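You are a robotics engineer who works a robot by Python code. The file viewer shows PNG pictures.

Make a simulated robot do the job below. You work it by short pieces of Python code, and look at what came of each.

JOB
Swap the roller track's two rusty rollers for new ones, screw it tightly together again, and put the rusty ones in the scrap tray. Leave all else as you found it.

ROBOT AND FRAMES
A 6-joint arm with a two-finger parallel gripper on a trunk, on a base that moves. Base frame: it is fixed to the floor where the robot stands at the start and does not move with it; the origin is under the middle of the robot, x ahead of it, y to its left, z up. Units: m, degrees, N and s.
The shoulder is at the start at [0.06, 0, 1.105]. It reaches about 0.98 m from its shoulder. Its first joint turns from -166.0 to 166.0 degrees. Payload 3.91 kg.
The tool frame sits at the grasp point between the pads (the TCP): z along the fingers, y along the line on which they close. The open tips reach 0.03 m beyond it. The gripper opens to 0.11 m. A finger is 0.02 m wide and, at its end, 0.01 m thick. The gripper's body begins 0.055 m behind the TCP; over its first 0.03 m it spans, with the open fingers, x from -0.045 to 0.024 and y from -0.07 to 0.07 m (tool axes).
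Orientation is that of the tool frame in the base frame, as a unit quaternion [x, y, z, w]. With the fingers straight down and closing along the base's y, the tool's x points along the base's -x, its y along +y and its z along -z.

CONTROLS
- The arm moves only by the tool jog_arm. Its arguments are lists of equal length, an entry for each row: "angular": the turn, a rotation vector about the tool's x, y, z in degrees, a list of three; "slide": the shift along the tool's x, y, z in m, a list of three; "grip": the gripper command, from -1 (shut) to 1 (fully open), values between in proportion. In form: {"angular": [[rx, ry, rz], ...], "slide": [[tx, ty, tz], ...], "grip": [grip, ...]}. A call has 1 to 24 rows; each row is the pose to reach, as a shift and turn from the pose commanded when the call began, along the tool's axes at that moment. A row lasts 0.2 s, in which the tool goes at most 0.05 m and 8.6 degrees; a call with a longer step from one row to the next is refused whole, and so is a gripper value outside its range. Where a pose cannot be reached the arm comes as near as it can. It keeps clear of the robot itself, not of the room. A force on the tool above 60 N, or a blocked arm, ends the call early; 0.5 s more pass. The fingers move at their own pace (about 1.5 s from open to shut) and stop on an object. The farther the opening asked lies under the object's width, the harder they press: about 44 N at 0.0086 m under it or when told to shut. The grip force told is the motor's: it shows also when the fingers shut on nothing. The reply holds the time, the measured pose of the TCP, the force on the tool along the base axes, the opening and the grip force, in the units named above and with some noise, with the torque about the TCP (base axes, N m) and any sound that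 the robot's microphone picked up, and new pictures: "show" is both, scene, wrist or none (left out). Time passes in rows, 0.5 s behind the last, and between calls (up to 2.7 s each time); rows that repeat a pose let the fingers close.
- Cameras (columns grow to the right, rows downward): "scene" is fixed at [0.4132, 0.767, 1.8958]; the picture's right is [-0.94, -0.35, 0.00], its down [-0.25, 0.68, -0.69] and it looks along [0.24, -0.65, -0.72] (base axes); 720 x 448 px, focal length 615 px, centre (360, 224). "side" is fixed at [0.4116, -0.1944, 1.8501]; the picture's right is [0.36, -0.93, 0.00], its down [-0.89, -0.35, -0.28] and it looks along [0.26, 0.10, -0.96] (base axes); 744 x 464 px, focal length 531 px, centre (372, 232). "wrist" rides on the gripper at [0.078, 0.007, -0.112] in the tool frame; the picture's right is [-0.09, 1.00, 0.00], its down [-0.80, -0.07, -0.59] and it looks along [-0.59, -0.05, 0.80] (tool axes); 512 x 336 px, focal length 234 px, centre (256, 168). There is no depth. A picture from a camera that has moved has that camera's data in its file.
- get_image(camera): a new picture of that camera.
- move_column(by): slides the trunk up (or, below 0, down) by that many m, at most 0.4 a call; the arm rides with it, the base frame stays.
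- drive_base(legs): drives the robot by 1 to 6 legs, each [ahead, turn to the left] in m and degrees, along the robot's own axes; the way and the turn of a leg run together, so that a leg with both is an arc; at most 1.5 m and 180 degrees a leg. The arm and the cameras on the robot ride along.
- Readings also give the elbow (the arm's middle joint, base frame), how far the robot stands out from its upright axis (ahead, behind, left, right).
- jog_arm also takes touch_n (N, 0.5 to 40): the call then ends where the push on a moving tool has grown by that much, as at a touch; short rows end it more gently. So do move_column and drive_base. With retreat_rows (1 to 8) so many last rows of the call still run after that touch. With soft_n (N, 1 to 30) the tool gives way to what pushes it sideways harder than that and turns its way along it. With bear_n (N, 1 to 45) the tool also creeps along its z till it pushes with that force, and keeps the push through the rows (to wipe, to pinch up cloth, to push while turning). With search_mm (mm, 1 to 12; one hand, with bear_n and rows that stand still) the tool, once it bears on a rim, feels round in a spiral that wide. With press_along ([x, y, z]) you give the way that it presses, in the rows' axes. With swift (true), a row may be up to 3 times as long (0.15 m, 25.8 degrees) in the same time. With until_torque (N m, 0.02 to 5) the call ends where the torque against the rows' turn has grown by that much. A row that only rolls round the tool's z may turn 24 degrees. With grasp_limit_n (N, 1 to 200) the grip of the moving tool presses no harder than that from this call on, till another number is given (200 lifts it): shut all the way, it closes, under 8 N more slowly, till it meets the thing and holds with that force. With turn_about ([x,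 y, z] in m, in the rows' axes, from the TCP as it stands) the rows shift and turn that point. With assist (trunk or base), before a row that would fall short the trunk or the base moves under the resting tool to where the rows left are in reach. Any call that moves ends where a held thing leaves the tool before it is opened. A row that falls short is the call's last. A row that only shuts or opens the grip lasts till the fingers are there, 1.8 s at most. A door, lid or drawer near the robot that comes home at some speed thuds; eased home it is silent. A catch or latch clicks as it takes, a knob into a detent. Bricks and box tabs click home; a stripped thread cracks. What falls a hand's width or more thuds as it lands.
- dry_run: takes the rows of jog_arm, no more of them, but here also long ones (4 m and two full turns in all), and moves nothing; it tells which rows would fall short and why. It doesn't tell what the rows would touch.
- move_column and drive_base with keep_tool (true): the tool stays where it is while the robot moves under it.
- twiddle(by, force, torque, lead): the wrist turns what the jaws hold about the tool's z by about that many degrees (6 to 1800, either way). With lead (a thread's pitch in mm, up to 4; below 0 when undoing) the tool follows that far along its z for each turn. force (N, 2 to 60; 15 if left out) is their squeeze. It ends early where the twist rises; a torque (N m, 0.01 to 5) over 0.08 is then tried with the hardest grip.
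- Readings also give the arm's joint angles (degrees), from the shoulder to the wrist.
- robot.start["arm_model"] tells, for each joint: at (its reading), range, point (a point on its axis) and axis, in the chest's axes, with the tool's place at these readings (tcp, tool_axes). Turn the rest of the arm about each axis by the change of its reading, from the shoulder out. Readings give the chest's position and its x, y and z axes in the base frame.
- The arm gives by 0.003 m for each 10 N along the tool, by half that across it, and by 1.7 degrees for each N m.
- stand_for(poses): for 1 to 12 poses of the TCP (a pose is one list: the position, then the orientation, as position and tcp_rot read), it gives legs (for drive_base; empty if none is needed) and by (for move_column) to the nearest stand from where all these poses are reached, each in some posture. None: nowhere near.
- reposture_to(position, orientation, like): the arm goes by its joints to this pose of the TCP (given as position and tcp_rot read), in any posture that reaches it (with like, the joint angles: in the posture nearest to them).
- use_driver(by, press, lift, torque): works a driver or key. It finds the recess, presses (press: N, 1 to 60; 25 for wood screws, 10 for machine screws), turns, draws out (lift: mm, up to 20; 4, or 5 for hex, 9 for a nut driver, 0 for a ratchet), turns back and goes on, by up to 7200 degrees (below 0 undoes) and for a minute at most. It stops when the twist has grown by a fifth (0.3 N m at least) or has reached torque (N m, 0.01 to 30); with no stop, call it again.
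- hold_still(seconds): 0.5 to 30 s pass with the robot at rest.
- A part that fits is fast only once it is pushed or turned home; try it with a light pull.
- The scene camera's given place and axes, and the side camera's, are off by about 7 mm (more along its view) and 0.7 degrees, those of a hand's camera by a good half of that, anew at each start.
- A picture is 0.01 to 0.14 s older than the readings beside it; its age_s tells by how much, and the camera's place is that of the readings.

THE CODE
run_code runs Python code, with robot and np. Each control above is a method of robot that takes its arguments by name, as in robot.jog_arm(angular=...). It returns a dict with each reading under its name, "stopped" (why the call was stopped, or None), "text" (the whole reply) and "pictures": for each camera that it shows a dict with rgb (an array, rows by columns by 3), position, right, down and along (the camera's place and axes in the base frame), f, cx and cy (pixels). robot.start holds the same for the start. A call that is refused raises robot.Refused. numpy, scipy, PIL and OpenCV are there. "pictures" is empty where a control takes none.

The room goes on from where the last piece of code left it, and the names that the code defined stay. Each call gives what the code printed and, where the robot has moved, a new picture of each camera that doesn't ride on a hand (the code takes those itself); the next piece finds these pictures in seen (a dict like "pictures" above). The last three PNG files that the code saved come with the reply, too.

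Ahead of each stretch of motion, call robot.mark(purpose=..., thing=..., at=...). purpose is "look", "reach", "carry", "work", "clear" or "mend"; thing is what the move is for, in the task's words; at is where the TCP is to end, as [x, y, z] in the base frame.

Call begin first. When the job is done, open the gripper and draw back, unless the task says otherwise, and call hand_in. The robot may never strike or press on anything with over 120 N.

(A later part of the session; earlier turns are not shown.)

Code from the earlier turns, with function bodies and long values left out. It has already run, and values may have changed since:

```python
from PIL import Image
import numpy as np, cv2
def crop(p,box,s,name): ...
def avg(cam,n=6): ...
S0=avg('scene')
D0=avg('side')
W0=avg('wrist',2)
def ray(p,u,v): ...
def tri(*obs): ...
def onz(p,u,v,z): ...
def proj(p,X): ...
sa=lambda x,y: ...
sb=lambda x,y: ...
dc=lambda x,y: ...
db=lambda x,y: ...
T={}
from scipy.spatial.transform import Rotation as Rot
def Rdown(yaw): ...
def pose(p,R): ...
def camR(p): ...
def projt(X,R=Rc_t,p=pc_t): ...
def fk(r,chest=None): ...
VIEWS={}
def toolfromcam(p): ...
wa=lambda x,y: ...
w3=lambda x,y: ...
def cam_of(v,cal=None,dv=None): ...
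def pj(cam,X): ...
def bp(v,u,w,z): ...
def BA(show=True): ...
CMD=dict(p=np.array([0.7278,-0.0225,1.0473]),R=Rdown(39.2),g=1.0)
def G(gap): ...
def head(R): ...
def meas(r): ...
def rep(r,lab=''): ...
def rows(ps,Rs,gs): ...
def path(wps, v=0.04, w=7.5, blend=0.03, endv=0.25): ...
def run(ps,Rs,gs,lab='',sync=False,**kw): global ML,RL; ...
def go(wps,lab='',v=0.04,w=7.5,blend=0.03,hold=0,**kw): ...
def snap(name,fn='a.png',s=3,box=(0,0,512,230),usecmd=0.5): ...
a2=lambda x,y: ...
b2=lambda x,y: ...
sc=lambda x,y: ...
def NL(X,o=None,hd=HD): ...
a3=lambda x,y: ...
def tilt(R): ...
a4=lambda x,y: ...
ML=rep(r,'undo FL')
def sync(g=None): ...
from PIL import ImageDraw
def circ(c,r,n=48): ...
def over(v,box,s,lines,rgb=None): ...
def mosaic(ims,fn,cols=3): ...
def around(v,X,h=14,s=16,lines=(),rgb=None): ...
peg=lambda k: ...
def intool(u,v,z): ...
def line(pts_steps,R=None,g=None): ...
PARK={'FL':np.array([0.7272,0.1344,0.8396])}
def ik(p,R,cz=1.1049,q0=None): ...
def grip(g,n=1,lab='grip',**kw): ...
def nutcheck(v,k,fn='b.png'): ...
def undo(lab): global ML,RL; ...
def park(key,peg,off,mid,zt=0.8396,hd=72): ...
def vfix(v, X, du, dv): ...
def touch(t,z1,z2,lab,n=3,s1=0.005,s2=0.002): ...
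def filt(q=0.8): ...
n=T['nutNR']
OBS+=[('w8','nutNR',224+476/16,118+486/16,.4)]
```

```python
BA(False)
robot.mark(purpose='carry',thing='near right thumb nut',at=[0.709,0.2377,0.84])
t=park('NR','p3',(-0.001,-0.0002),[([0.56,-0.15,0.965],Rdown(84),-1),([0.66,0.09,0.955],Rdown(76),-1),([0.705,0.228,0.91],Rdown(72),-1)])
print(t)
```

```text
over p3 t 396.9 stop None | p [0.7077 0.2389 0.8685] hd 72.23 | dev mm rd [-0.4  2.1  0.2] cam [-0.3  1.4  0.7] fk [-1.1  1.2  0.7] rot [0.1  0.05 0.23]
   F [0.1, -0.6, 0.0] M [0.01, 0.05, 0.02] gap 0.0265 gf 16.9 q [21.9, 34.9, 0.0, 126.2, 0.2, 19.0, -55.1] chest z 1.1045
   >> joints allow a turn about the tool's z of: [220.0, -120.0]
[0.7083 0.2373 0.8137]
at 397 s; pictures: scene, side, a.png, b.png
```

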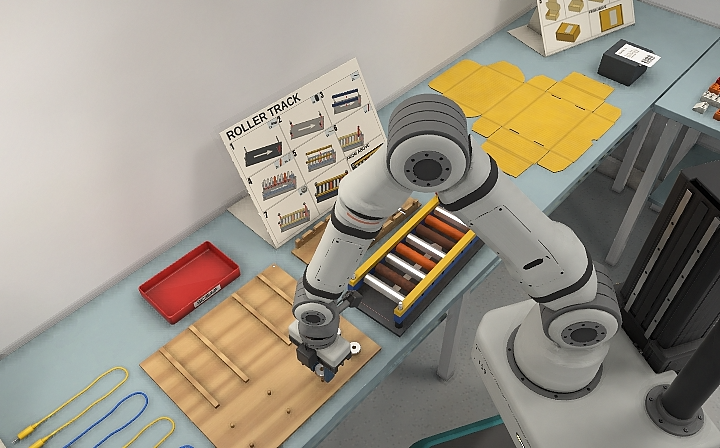

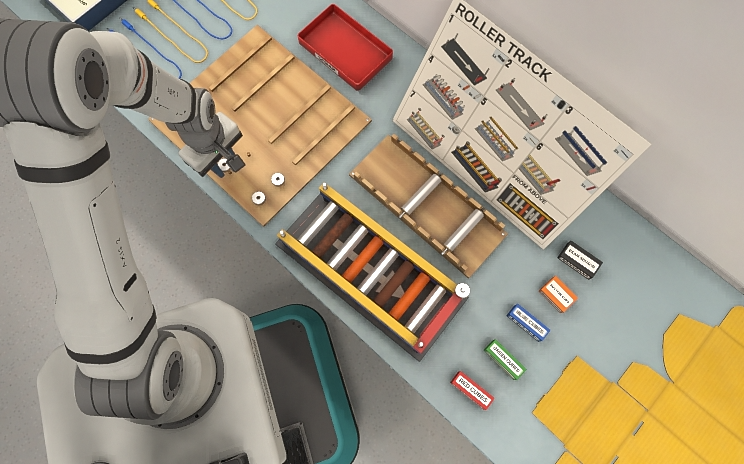

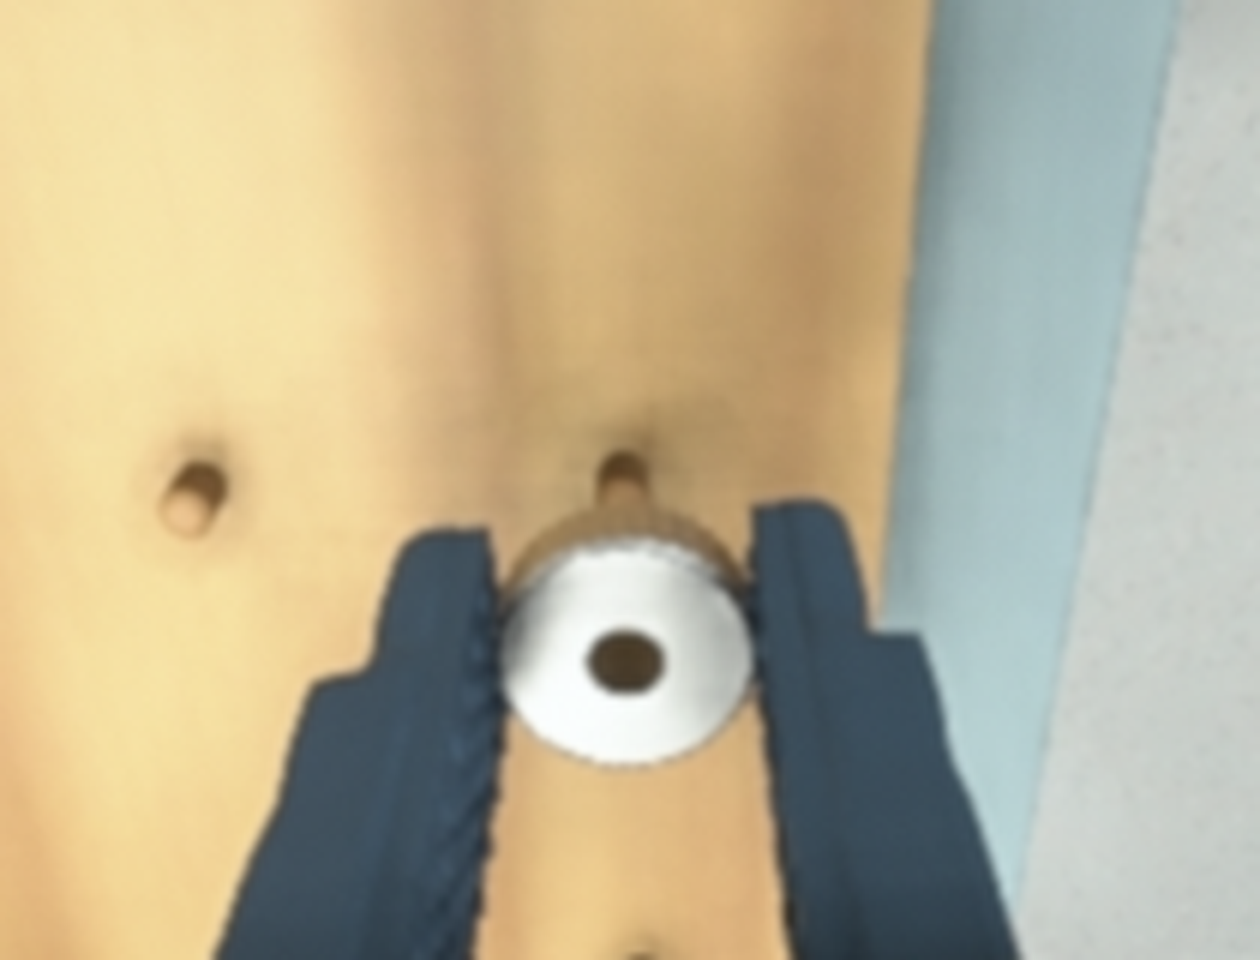

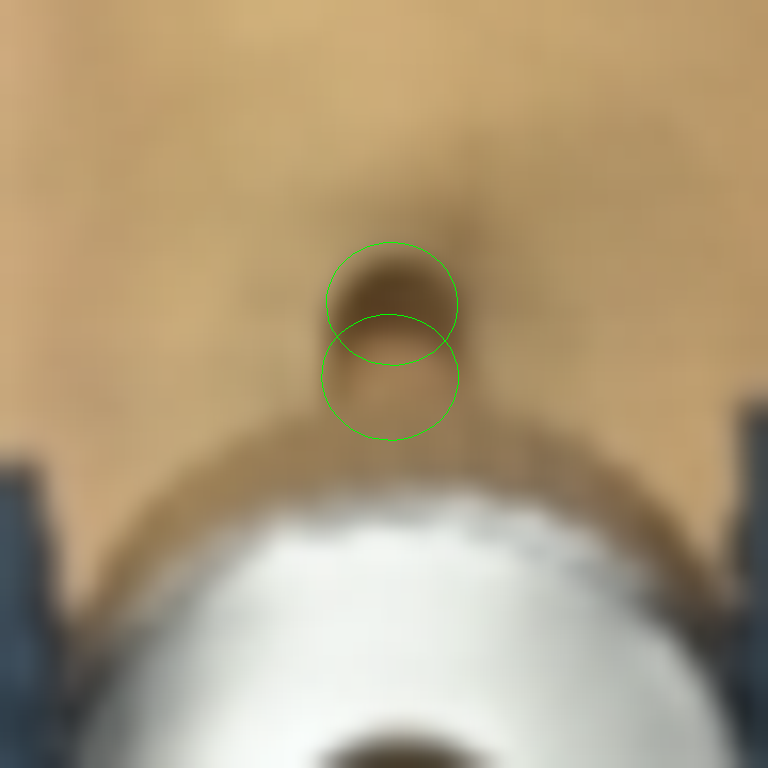

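```python
OBS+=[('kNR','p4',*a4(186,515),.4),('kNR','p3',*(pj(cam_of('kNR'),T['p3'])+[4/16,12/16]),.5)]
vfix('kNR',T['p3'],4/16,11/16)
r=touch(t,0.856,0.837,'down on p3')
PARK['NR']=CMD['p'].copy()
if CMD['p'][2]<0.843:
    robot.mark(purpose='clear',thing='near right thumb nut',at=CMD['p'].tolist()); grip(G(0.040))
    n=T['nutFR']
    robot.mark(purpose='reach',thing='far right thumb nut',at=[n[0],n[1],0.9085])
    p0=CMD['p'].copy()
    r=go([(p0+[0,0,0.04],None,None),([0.695,0.15,0.96],Rdown(48),None),([n[0]+0.003,n[1]+0.02,0.965],Rdown(-50),None),([n[0],n[1],0.94],Rdown(-57),None)],'over FR',v=0.04,blend=0.02); filt()
    snap('w9',usecmd=1); nutcheck('w9','nutFR')
```

```text
belief shifted mm [-0.05 -0.59 -0.  ]
down on p3 t 400.2 stop stopped in row 13: the force on the tool changed by as much as was asked; the commanded pose now lies on the row's line, as far along as the tool got | p [0.7081 0.2374 0.8388] hd 72.23 | dev mm rd [-0.6  0.2  2.1] cam [ 0.5 -1.1  1.4] fk [0.  0.7 1.6] rot [0.07 0.03 0.23]
   F [-0.4, -0.4, 1.0] M [0.03, 0.01, 0.02] gap 0.0265 gf 16.9 q [22.0, 39.3, 0.0, 125.5, 0.2, 15.2, -55.2] chest z 1.1045
   >> joints allow a turn about the tool's z of: [230.0, -120.0]
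   >> stopped in row 13: the force on the tool changed by as much as was asked; the commanded pose now lies on the row's line, as far along as the tool got
   (synced)
grip t 400.9 stop None | p [0.7082 0.2374 0.8386] hd 72.19 | dev mm rd [-0.5  0.2  0.1] cam [ 0.6 -1.  -0.7] fk [ 0.   0.7 -0.2] rot [0.07 0.03 0.19]
   F [-0.06, 0.08, 0.21] M [0.0, 0.01, 0.02] gap 0.0408 gf 0.0 q [22.0, 39.3, 0.0, 125.5, 0.2, 15.2, -55.1] chest z 1.1045
   >> joints allow a turn about the tool's z of: [230.0, -120.0]
over FR t 405.3 stop None | p [ 0.6282 -0.2907  0.9392] hd -56.85 | dev mm rd [-0.8 -0.5 -0.7] cam [ 0.5 -0.8 -0.9] fk [-0.2  0.2 -0.9] rot [ 0.01 -0.11  0.15]
   F [0.6, -0.8, 0.2] M [-0.03, 0.03, -0.02] gap 0.0408 gf 0.2 q [91.2, 34.5, 0.0, 107.7, 0.2, 37.8, 4.7] chest z 1.1045
   >> joints allow a turn about the tool's z of: [160.0, -170.0]
box origin [225.  96.]
at 405 s; pictures: scene, side, a.png, b.png
```

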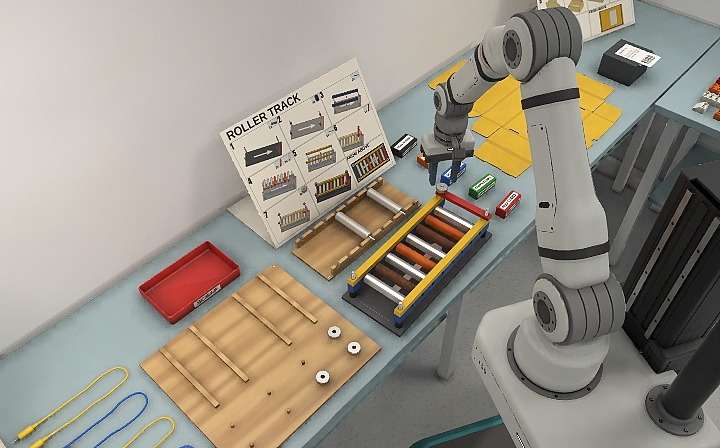

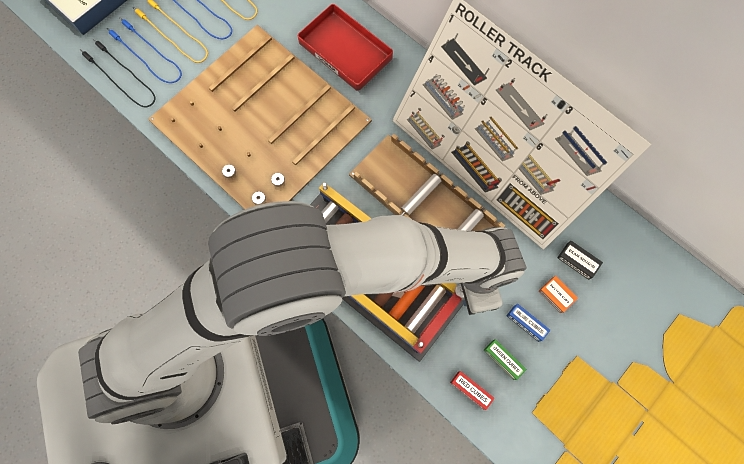

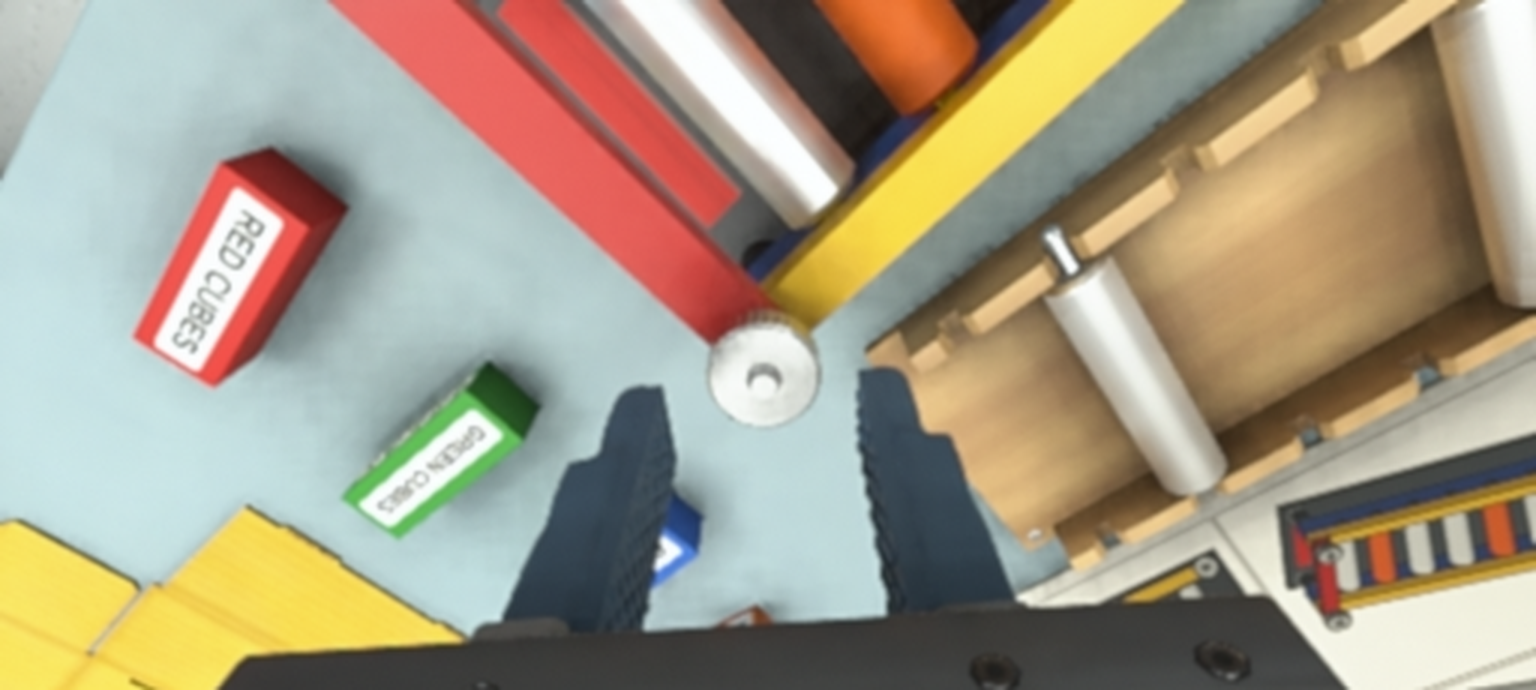

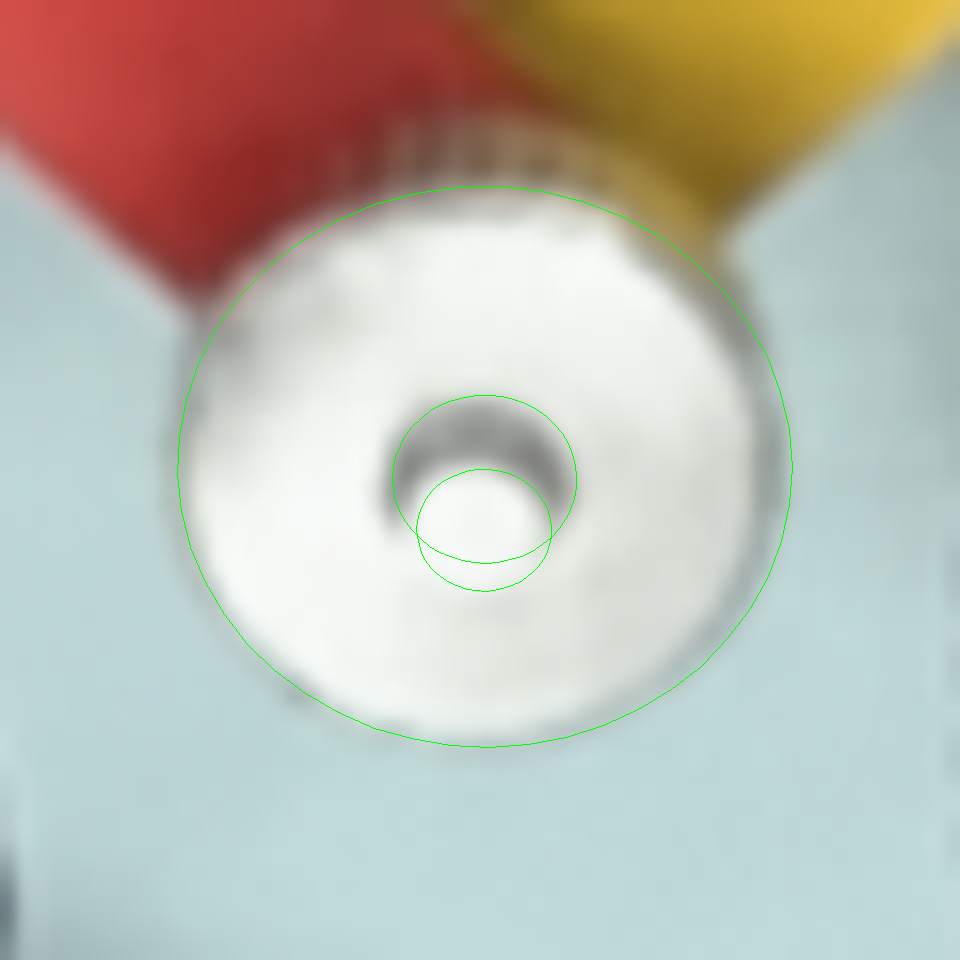

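```python
OBS+=[('w9','nutFR',225+478/16,96+481/16,.4),('w9','rscrew2',*w3(1036,535),.5),('w9','ax2',*w3(1051,233),1)]
BA(False); n=T['nutFR']; print(n)
r=go([([n[0],n[1],0.9085],None,None)],'at FR',v=0.02); filt(0.4)
snap('w10',fn=None,usecmd=1); nutcheck('w10','nutFR')
robot.mark(purpose='work',thing='far right thumb nut',at=[n[0],n[1],0.919])
r=undo('undo FR')
```

```text
[ 0.6282 -0.2904  0.8907]
at FR t 406.6 stop None | p [ 0.6294 -0.2907  0.9102] hd -56.78 | dev mm rd [ 0.9 -0.7  1.5] cam [ 1.6 -0.2  1.9] fk [1.2 0.1 1.9] rot [-0.01 -0.05  0.22]
   F [-1.3, 1.1, 0.5] M [0.02, 0.0, -0.01] gap 0.0408 gf 0.1 q [91.1, 37.6, 0.0, 107.9, 0.2, 34.4, 4.8] chest z 1.1045
   >> joints allow a turn about the tool's z of: [160.0, -170.0]
box origin [224. 117.]
undo FR t 479.6 stop None | p [ 0.6272 -0.2902  0.9131] hd 93.35 | dev mm rd [-2.1 -0.1  2.8] cam [-1.6 -0.3  4.3] fk [-1.5  1.4  4. ] rot [ -0.08  -1.36 150.34]
   F [-0.13, 0.01, 0.1] M [0.01, 0.03, 0.02] gap 0.0417 gf 0.0 q [91.5, 37.3, 0.0, 107.8, 1.5, 35.5, -146.8] chest z 1.1045
   >> fingers rolled: -1050.0
   >> strokes: 7
tilt [0.31 0.95]
undo FR t 558.8 stop None | p [ 0.6276 -0.2904  0.9167] hd -18.29 | dev mm rd [-2.  -0.1  6.7] cam [-0.5  0.2  7.4] fk [-1.   0.6  7.5] rot [ 0.88 -0.58 38.71]
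   F [-0.07, -0.16, 0.08] M [0.02, 0.07, -0.02] gap 0.0413 gf 0.0 q [91.5, 37.0, 0.0, 107.6, 1.4, 36.0, -35.1] chest z 1.1045
   >> fingers rolled: -788.0
   >> strokes: 7
tilt [0.25 1.  ]
at 559 s; pictures: scene, side, b.png, a.png
```

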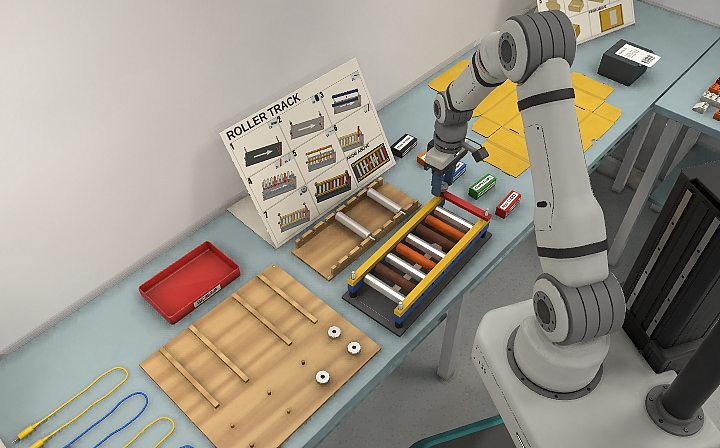

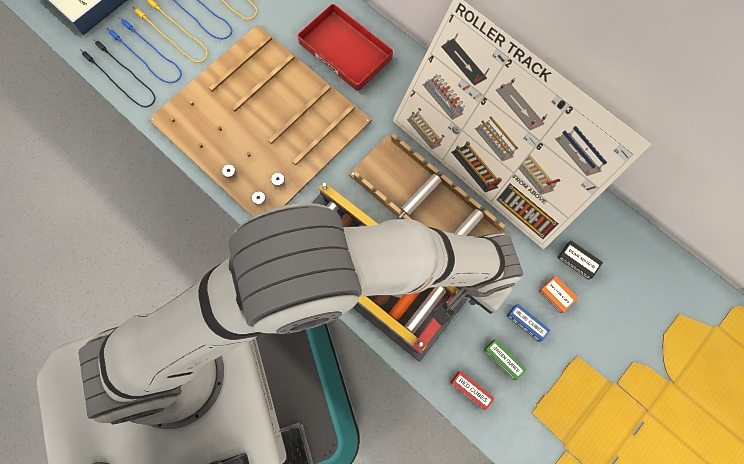

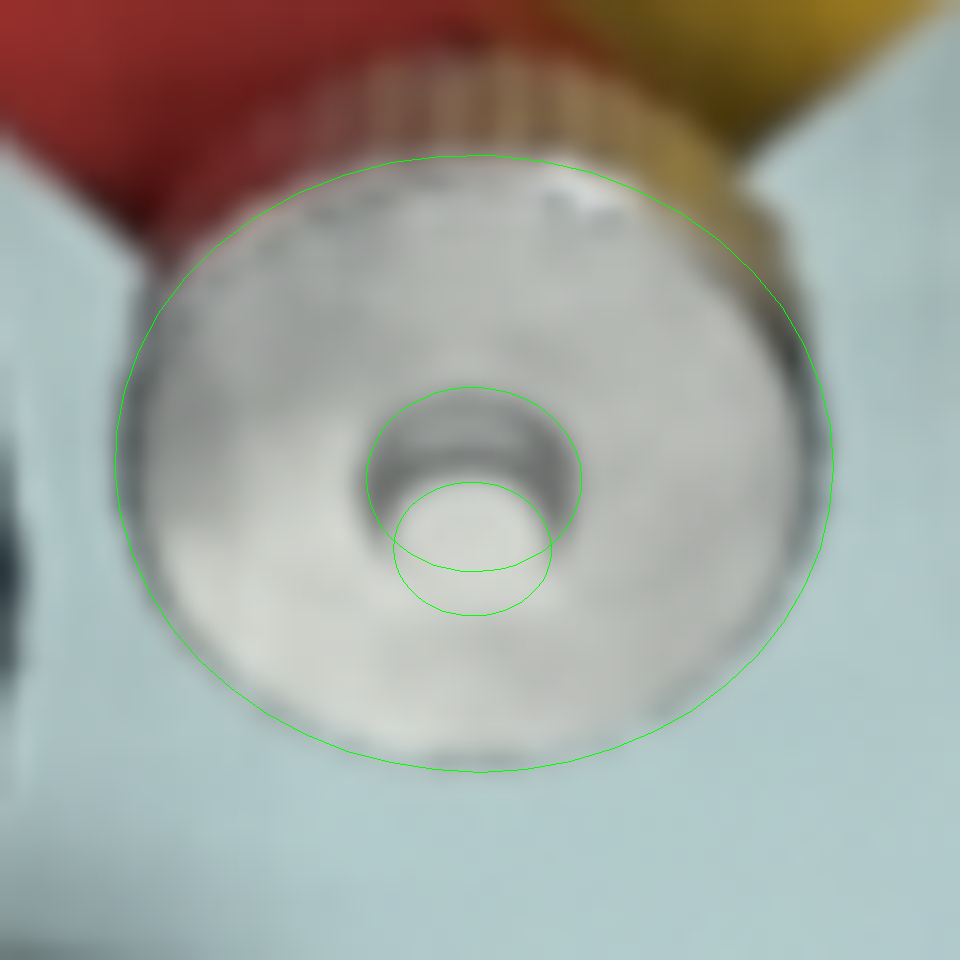

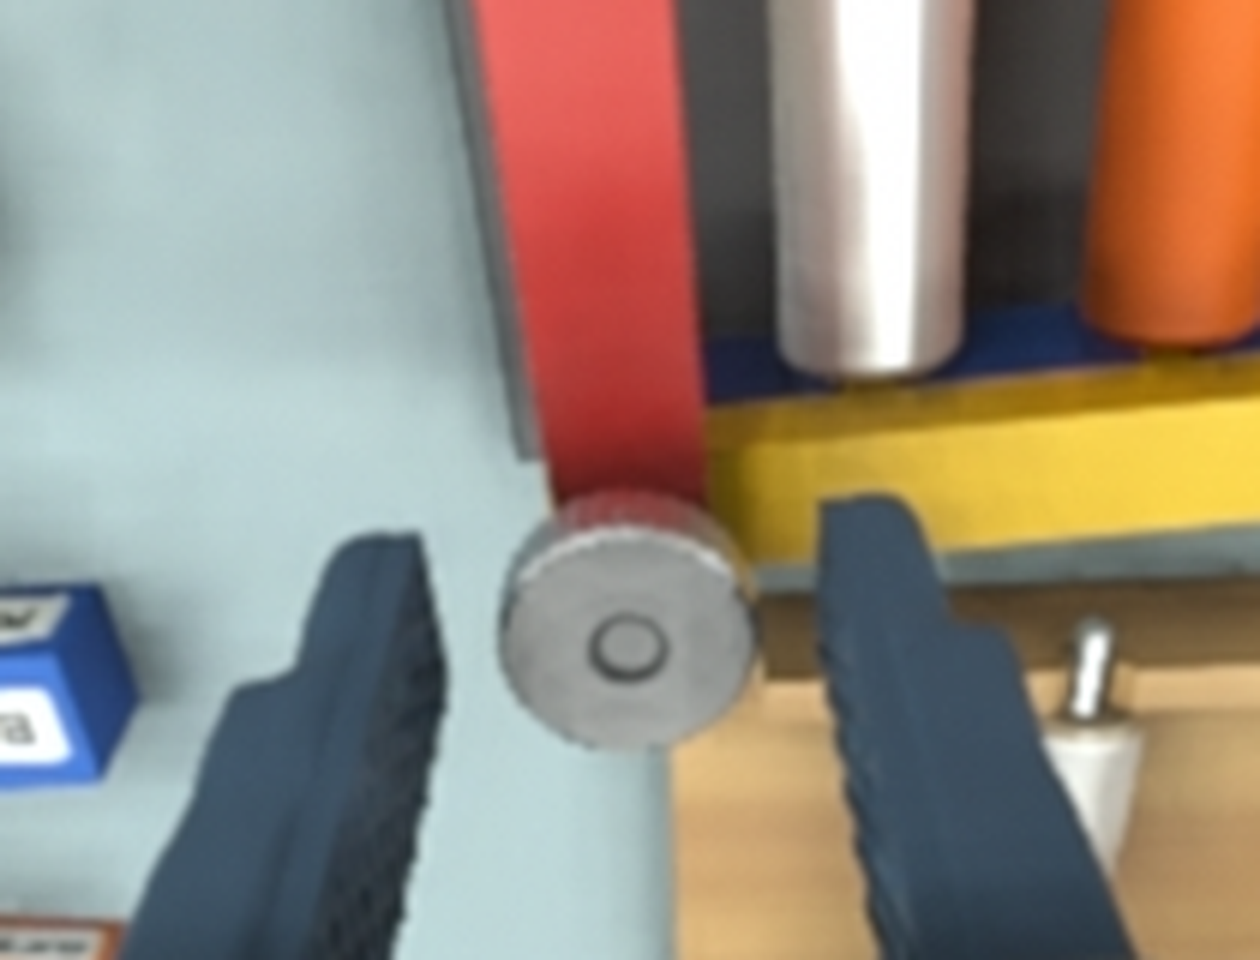

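```python
OBS+=[('w10','nutFR',224+470/16,117+478/16,.4)]
r=robot.twiddle(by=-720,force=15,lead=-1.25); ML=rep(r,'undo FR'); RL=r; print('tilt',tilt(ML['R']))
crop(avg('wrist',2),(150,40,360,200),6,'a.png')
```

```text
undo FR t 625.7 stop it has come off its thread and is still held | p [ 0.6274 -0.2905  0.9243] hd 60.47 | dev mm rd [-2.1  0.2 14.6] cam [-0.8 -0.4 13.9] fk [-1.3  0.1 15.2] rot [  0.17  -1.61 117.46]
   F [0.8, 0.6, -0.7] M [0.04, 0.03, -0.02] gap 0.0269 gf 28.9 q [91.7, 36.2, 0.0, 107.5, 2.0, 36.9, -114.5] chest z 1.1045
   >> fingers rolled: -618.0
   >> strokes: 8
   >> stopped: it has come off its thread and is still held
tilt [0.58 1.22]
at 626 s; pictures: scene, side, a.png
```

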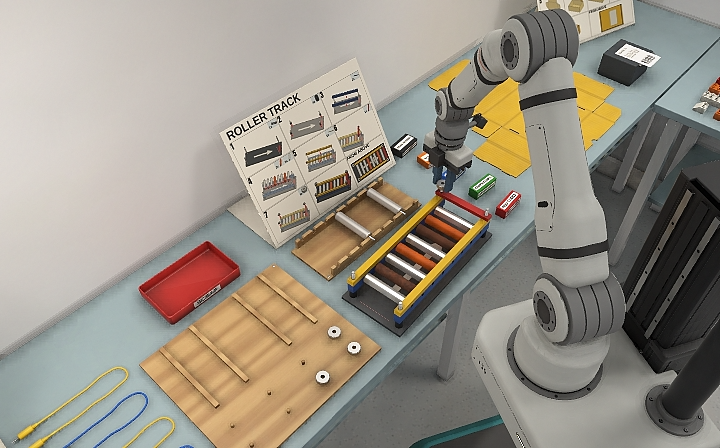

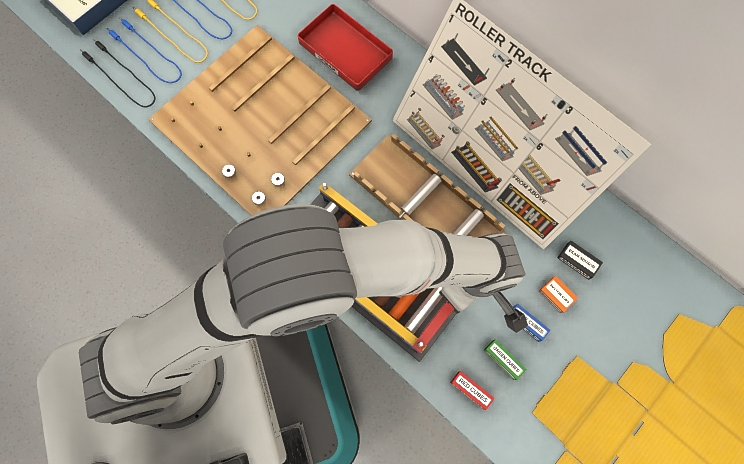

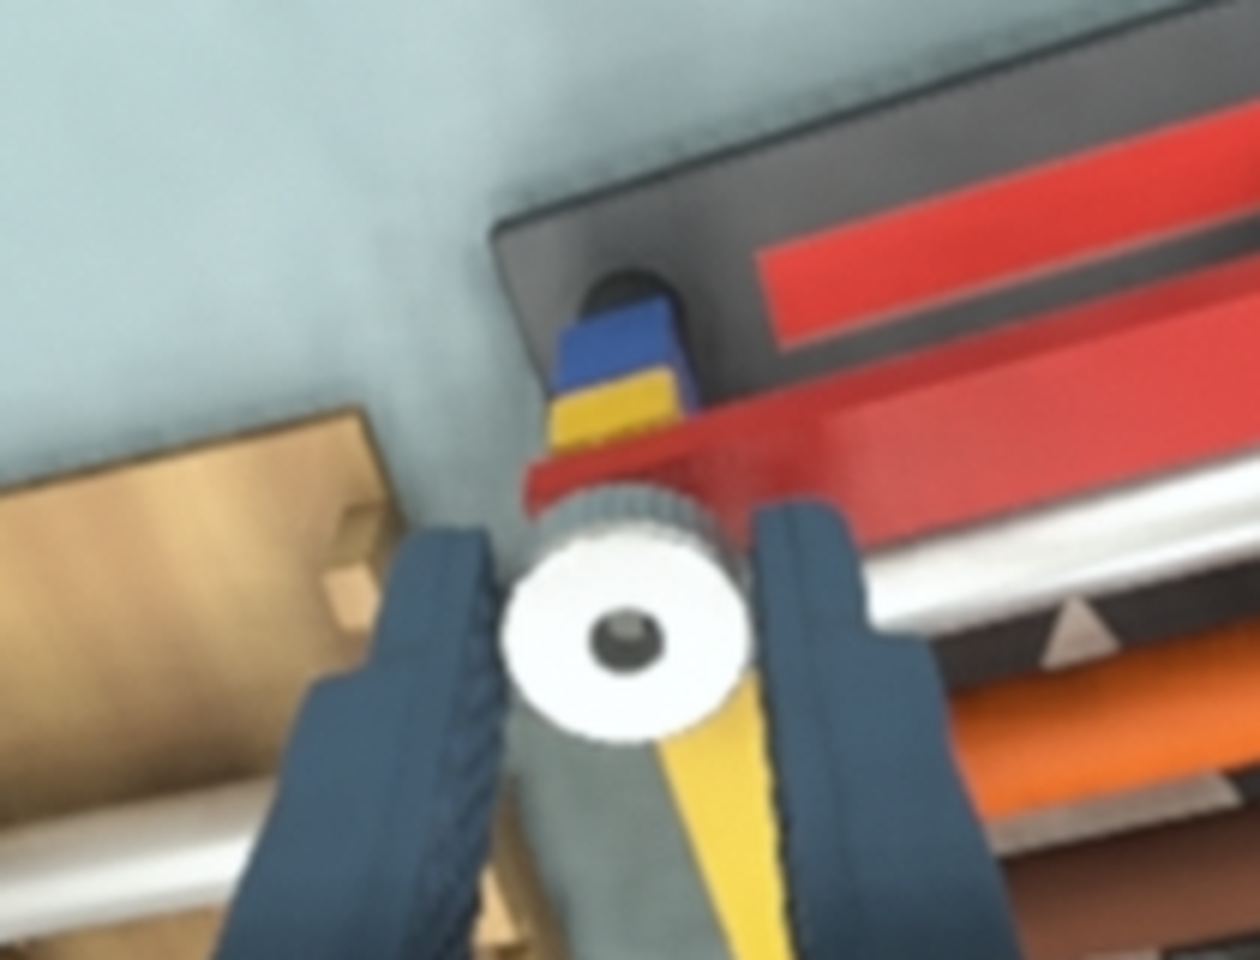

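```python
BA(False)
robot.mark(purpose='carry',thing='far right thumb nut',at=[0.760,0.218,0.842])
t=park('FR','p4',(0.0,-0.0001),[([0.65,-0.20,0.968],Rdown(63),-1),([0.725,0.08,0.958],Rdown(70),-1),([0.757,0.209,0.912],Rdown(72),-1)])
print(t)
```

```text
over p4 t 629.9 stop None | p [0.7597 0.2195 0.8673] hd 72.00 | dev mm rd [-0.3  0.7 -0.8] cam [-0.9  0.7 -0.3] fk [-0.2  1.1 -0.7] rot [-0.14  0.03  0.  ]
   F [-0.2, -0.4, -0.3] M [0.03, 0.0, 0.01] gap 0.0271 gf 22.0 q [26.0, 38.3, 0.0, 117.9, -0.3, 23.9, -58.5] chest z 1.1045
   >> joints allow a turn about the tool's z of: [230.0, -110.0]
[0.7601 0.2186 0.8138]
at 630 s; pictures: scene, side, a.png, b.png
```

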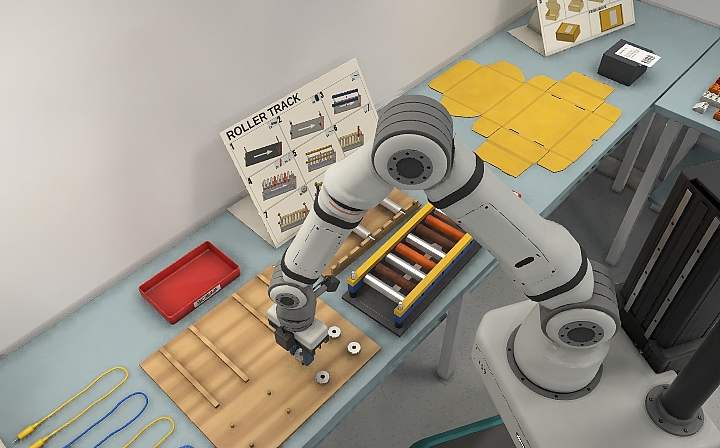

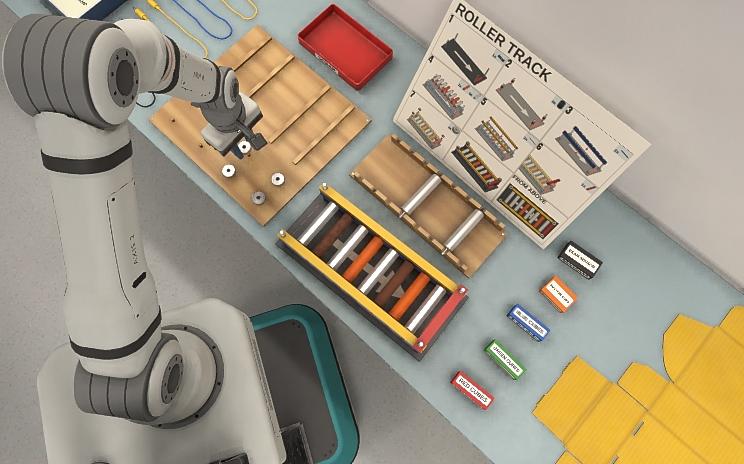

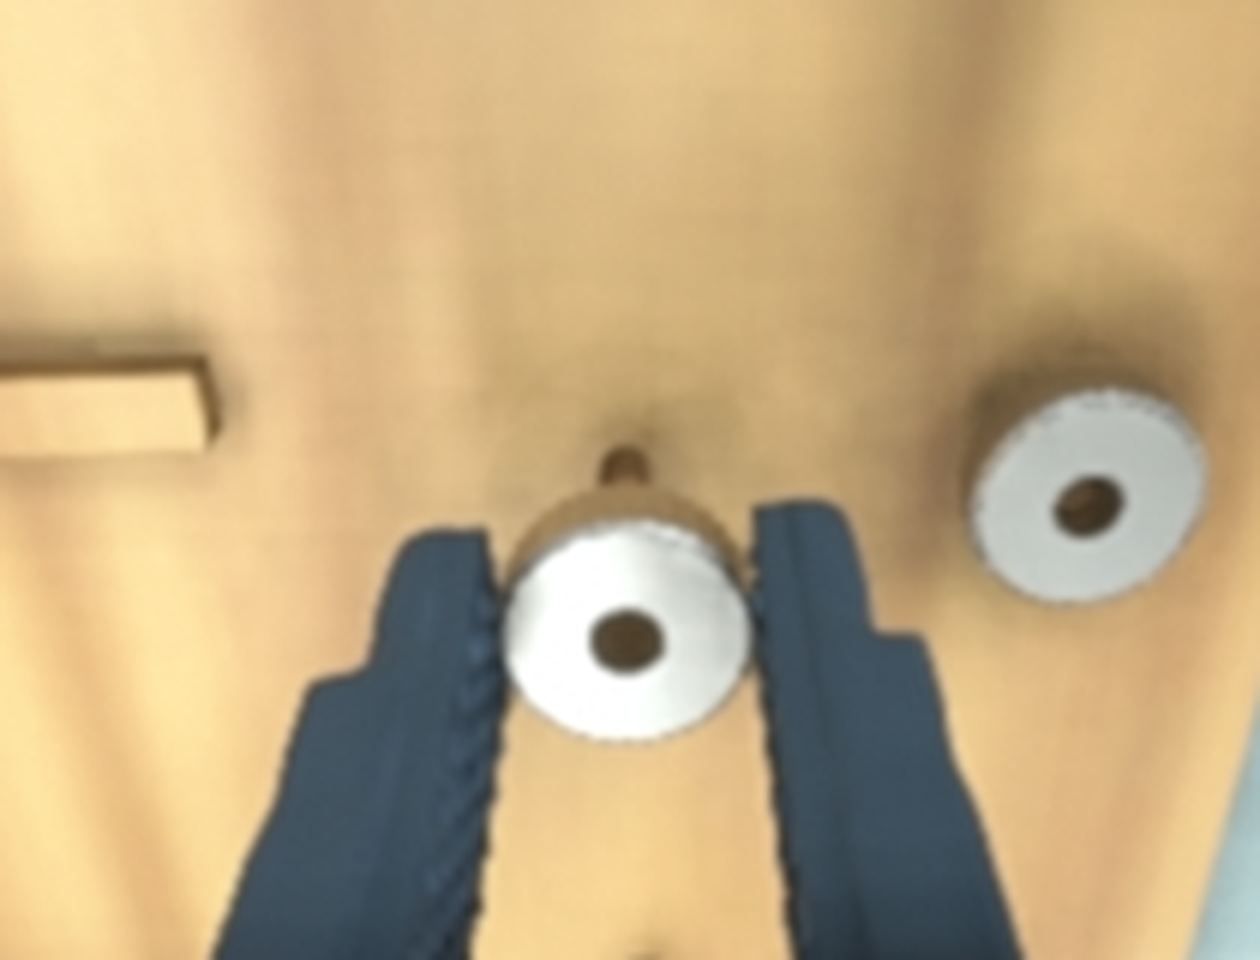

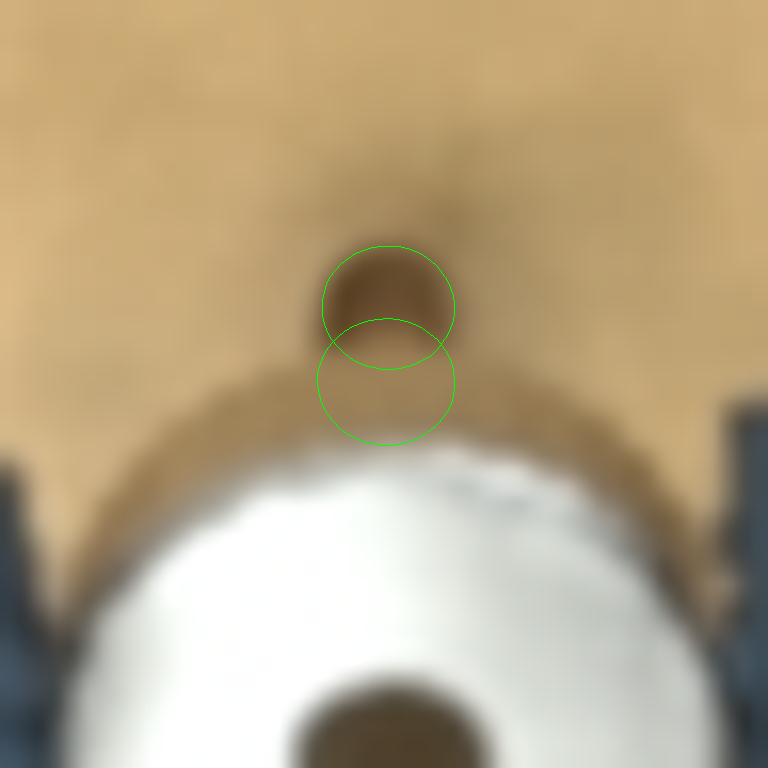

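```python
vfix('kFR',T['p4'],-2/16,0)
r=touch(t,0.858,0.838,'down on p4')
PARK['FR']=CMD['p'].copy()
if CMD['p'][2]<0.845:
    robot.mark(purpose='clear',thing='far right thumb nut',at=CMD['p'].tolist()); grip(G(0.040))
    cb=(T['nutNR']+T['nutFR'])/2; d=T['nutFR']-T['nutNR']; hb=np.degrees(np.arctan2(d[1],d[0])); print(cb,hb,np.linalg.norm(d))
    robot.mark(purpose='reach',thing='red end bar',at=[cb[0],cb[1],0.895])
    p0=CMD['p'].copy()
    r=go([(p0+[0,0,0.04],None,None),([0.73,0.14,0.96],Rdown(55),None),([cb[0]+0.008,cb[1]+0.02,0.965],Rdown(hb+5),None),([cb[0],cb[1],0.94],Rdown(hb),G(0.036))],'over bar',v=0.04,blend=0.02); filt()
    snap('w11',usecmd=1)
```

```text
belief shifted mm [-0.09  0.04 -0.  ]
down on p4 t 633.0 stop stopped in row 13: the force on the tool changed by as much as was asked; the commanded pose now lies on the row's line, as far along as the tool got | p [0.7607 0.2186 0.8427] hd 71.97 | dev mm rd [0.3 0.7 4.5] cam [ 1.1 -0.9  4.5] fk [ 0.5 -0.4  5.1] rot [-0.1   0.06 -0.03]
   F [-0.7, 0.4, 1.2] M [-0.04, 0.02, 0.01] gap 0.0271 gf 22.8 q [26.2, 41.5, 0.0, 117.4, -0.3, 21.2, -58.6] chest z 1.1045
   >> joints allow a turn about the tool's z of: [230.0, -110.0]
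   >> stopped in row 13: the force on the tool changed by as much as was asked; the commanded pose now lies on the row's line, as far along as the tool got
   (synced)
grip t 633.5 stop None | p [0.7591 0.2179 0.8425] hd 72.06 | dev mm rd [-1.5 -0.4 -0.5] cam [-0.5 -1.7  0.3] fk [-0.6 -0.6 -0.2] rot [-0.1   0.06  0.06]
   F [-0.07, -0.05, -0.1] M [0.04, 0.01, 0.0] gap 0.0401 gf 0.0 q [26.2, 41.5, 0.0, 117.6, -0.3, 21.0, -58.7] chest z 1.1045
   >> joints allow a turn about the tool's z of: [230.0, -110.0]
[ 0.569  -0.2713  0.8907] -17.89981412596971 0.12423575872955449
over bar t 637.4 stop None | p [ 0.5687 -0.2728  0.9405] hd -17.77 | dev mm rd [-1.  -1.4  0.1] cam [ 0.7 -1.9  0.4] fk [-0.1 -1.4  1.1] rot [0.11 0.03 0.13]
   F [0.3, -0.2, -1.0] M [0.01, -0.01, -0.04] gap 0.0361 gf 0.0 q [95.6, 29.6, 0.0, 117.0, 0.1, 33.5, -38.7] chest z 1.1045
   >> joints allow a turn about the tool's z of: [210.0, -130.0]
at 637 s; pictures: scene, side, a.png
```

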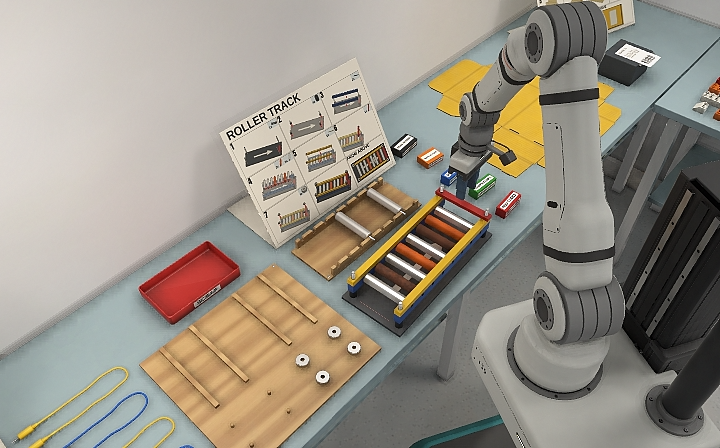

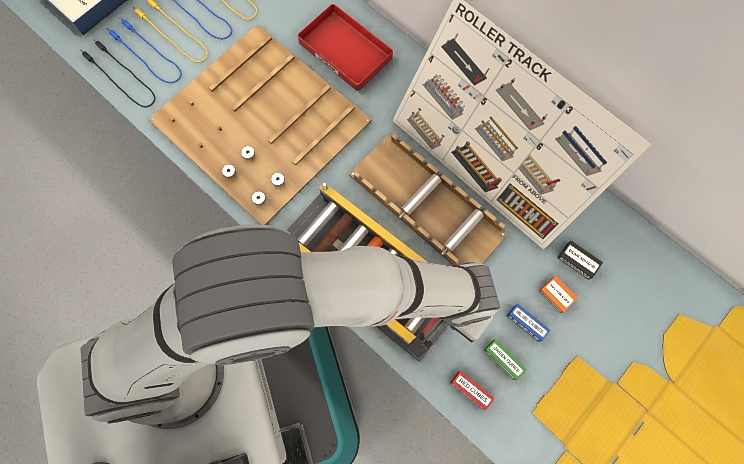

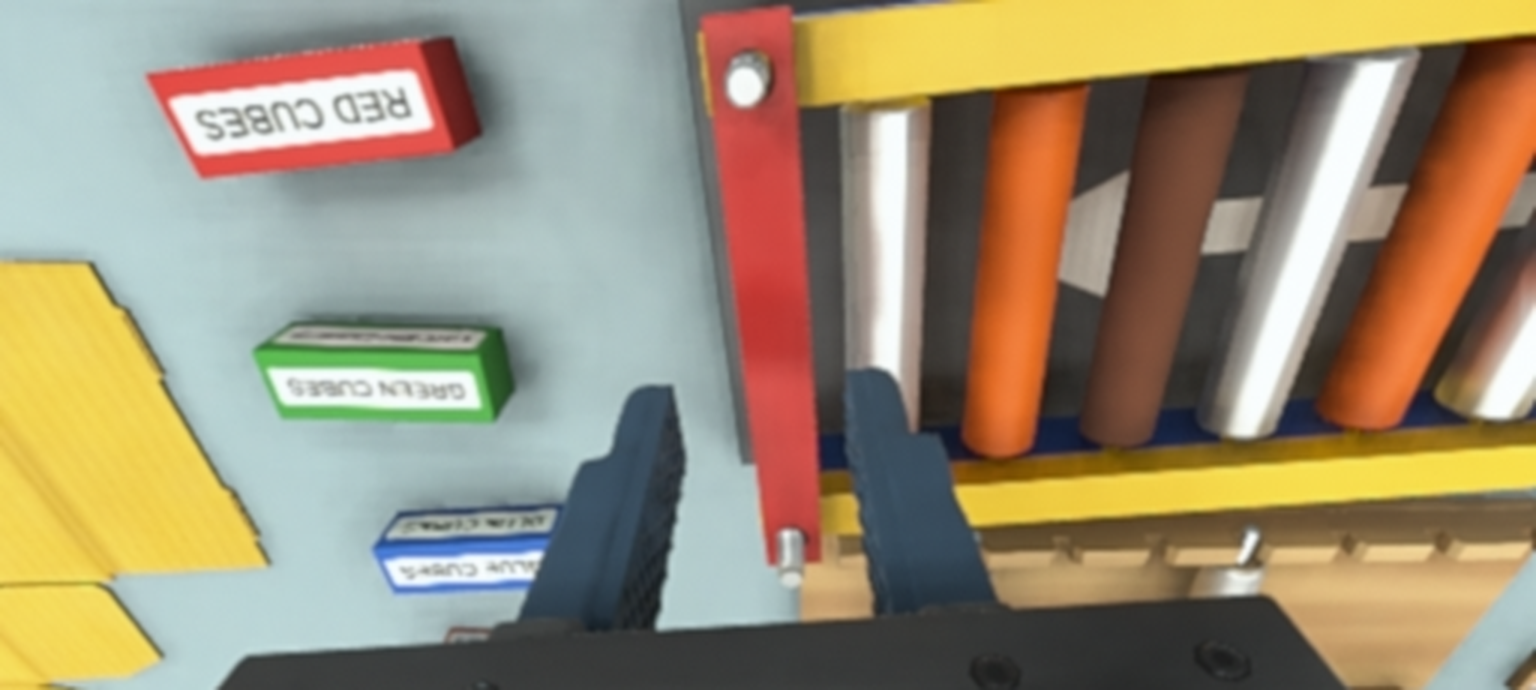

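```python
crop(VIEWS['w11']['rgb'],(225,0,280,50),16,'a.png'); crop(VIEWS['w11']['rgb'],(240,155,295,205),16,'b.png')
O=np.array([*(T['nutFL']+T['nutNL']+T['nutFR']+T['nutNR'])[:2]/4,0]); 
d=(T['nutFL']+T['nutNL']-T['nutFR']-T['nutNR']); HD=np.degrees(np.arctan2(d[1],d[0]))-90; print(O,HD)
RZ=Rot.from_euler('z',HD,degrees=True)
W=lambda n,l,z: O+RZ.apply([n,l,z]); Lc=lambda X: RZ.inv().apply(np.array(X)-O)
for k in('nutFL','nutNL','nutFR','nutNR'): print(k,Lc(T[k]))
def rect(v,z,nr,lr,s=6,fn=None,grid=0.01,rgb=None,Wf=None,ret=False):
    # top view: up = +n, left = +l
    Wf=Wf or W
    ns=np.arange(nr[1],nr[0],-0.001/s);ls=np.arange(lr[1],lr[0],-0.001/s)
    N,L=np.meshgrid(ns,ls,indexing='ij');o=Wf(0,0,z);X=o+N[...,None]*(Wf(1,0,z)-o)+L[...,None]*(Wf(0,1,z)-o)
    q=pj(cam_of(v),X).astype(np.float32)-0.5
    src=rgb if rgb is not None else (VIEWS[v]['rgb'] if v in VIEWS else {'S':S0,'D':D0}[v]['rgb'])
    im=cv2.remap(src,q[...,0],q[...,1],cv2.INTER_CUBIC)
    if ret: return im,ns,ls
    im=Image.fromarray(im);d=ImageDraw.Draw(im)
    if grid:
        for a in np.arange(np.ceil(nr[0]/grid),nr[1]/grid)*grid:
            y=(nr[1]-a)*1000*s;d.text((0,y),'%d'%round(a*1e3),fill=(0,255,0))
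            for b in np.arange(np.ceil(lr[0]/grid),lr[1]/grid)*grid:
                x=(lr[1]-b)*1000*s;d.line([(x-3,y),(x+3,y)],fill=(0,255,0));d.line([(x,y-3),(x,y+3)],fill=(0,255,0))
        for b in np.arange(np.ceil(lr[0]/grid),lr[1]/grid)*grid: d.text(((lr[1]-b)*1000*s,0),'%d'%round(b*1e3),fill=(0,255,0))
    if fn: im.save(fn)
    return im
rect('w11',0.874,(-0.085,0.085),(-0.2,-0.11),7,'c.png');
```

```text
[ 0.6198 -0.1139  0.    ] -17.86429576641038
nutFL [0.062  0.1651 0.8825]
nutNL [-0.062   0.1657  0.8826]
nutFR [ 0.0621 -0.1654  0.8907]
nutNR [-0.0621 -0.1654  0.8907]
at 637 s; pictures: a.png, b.png, c.png
```

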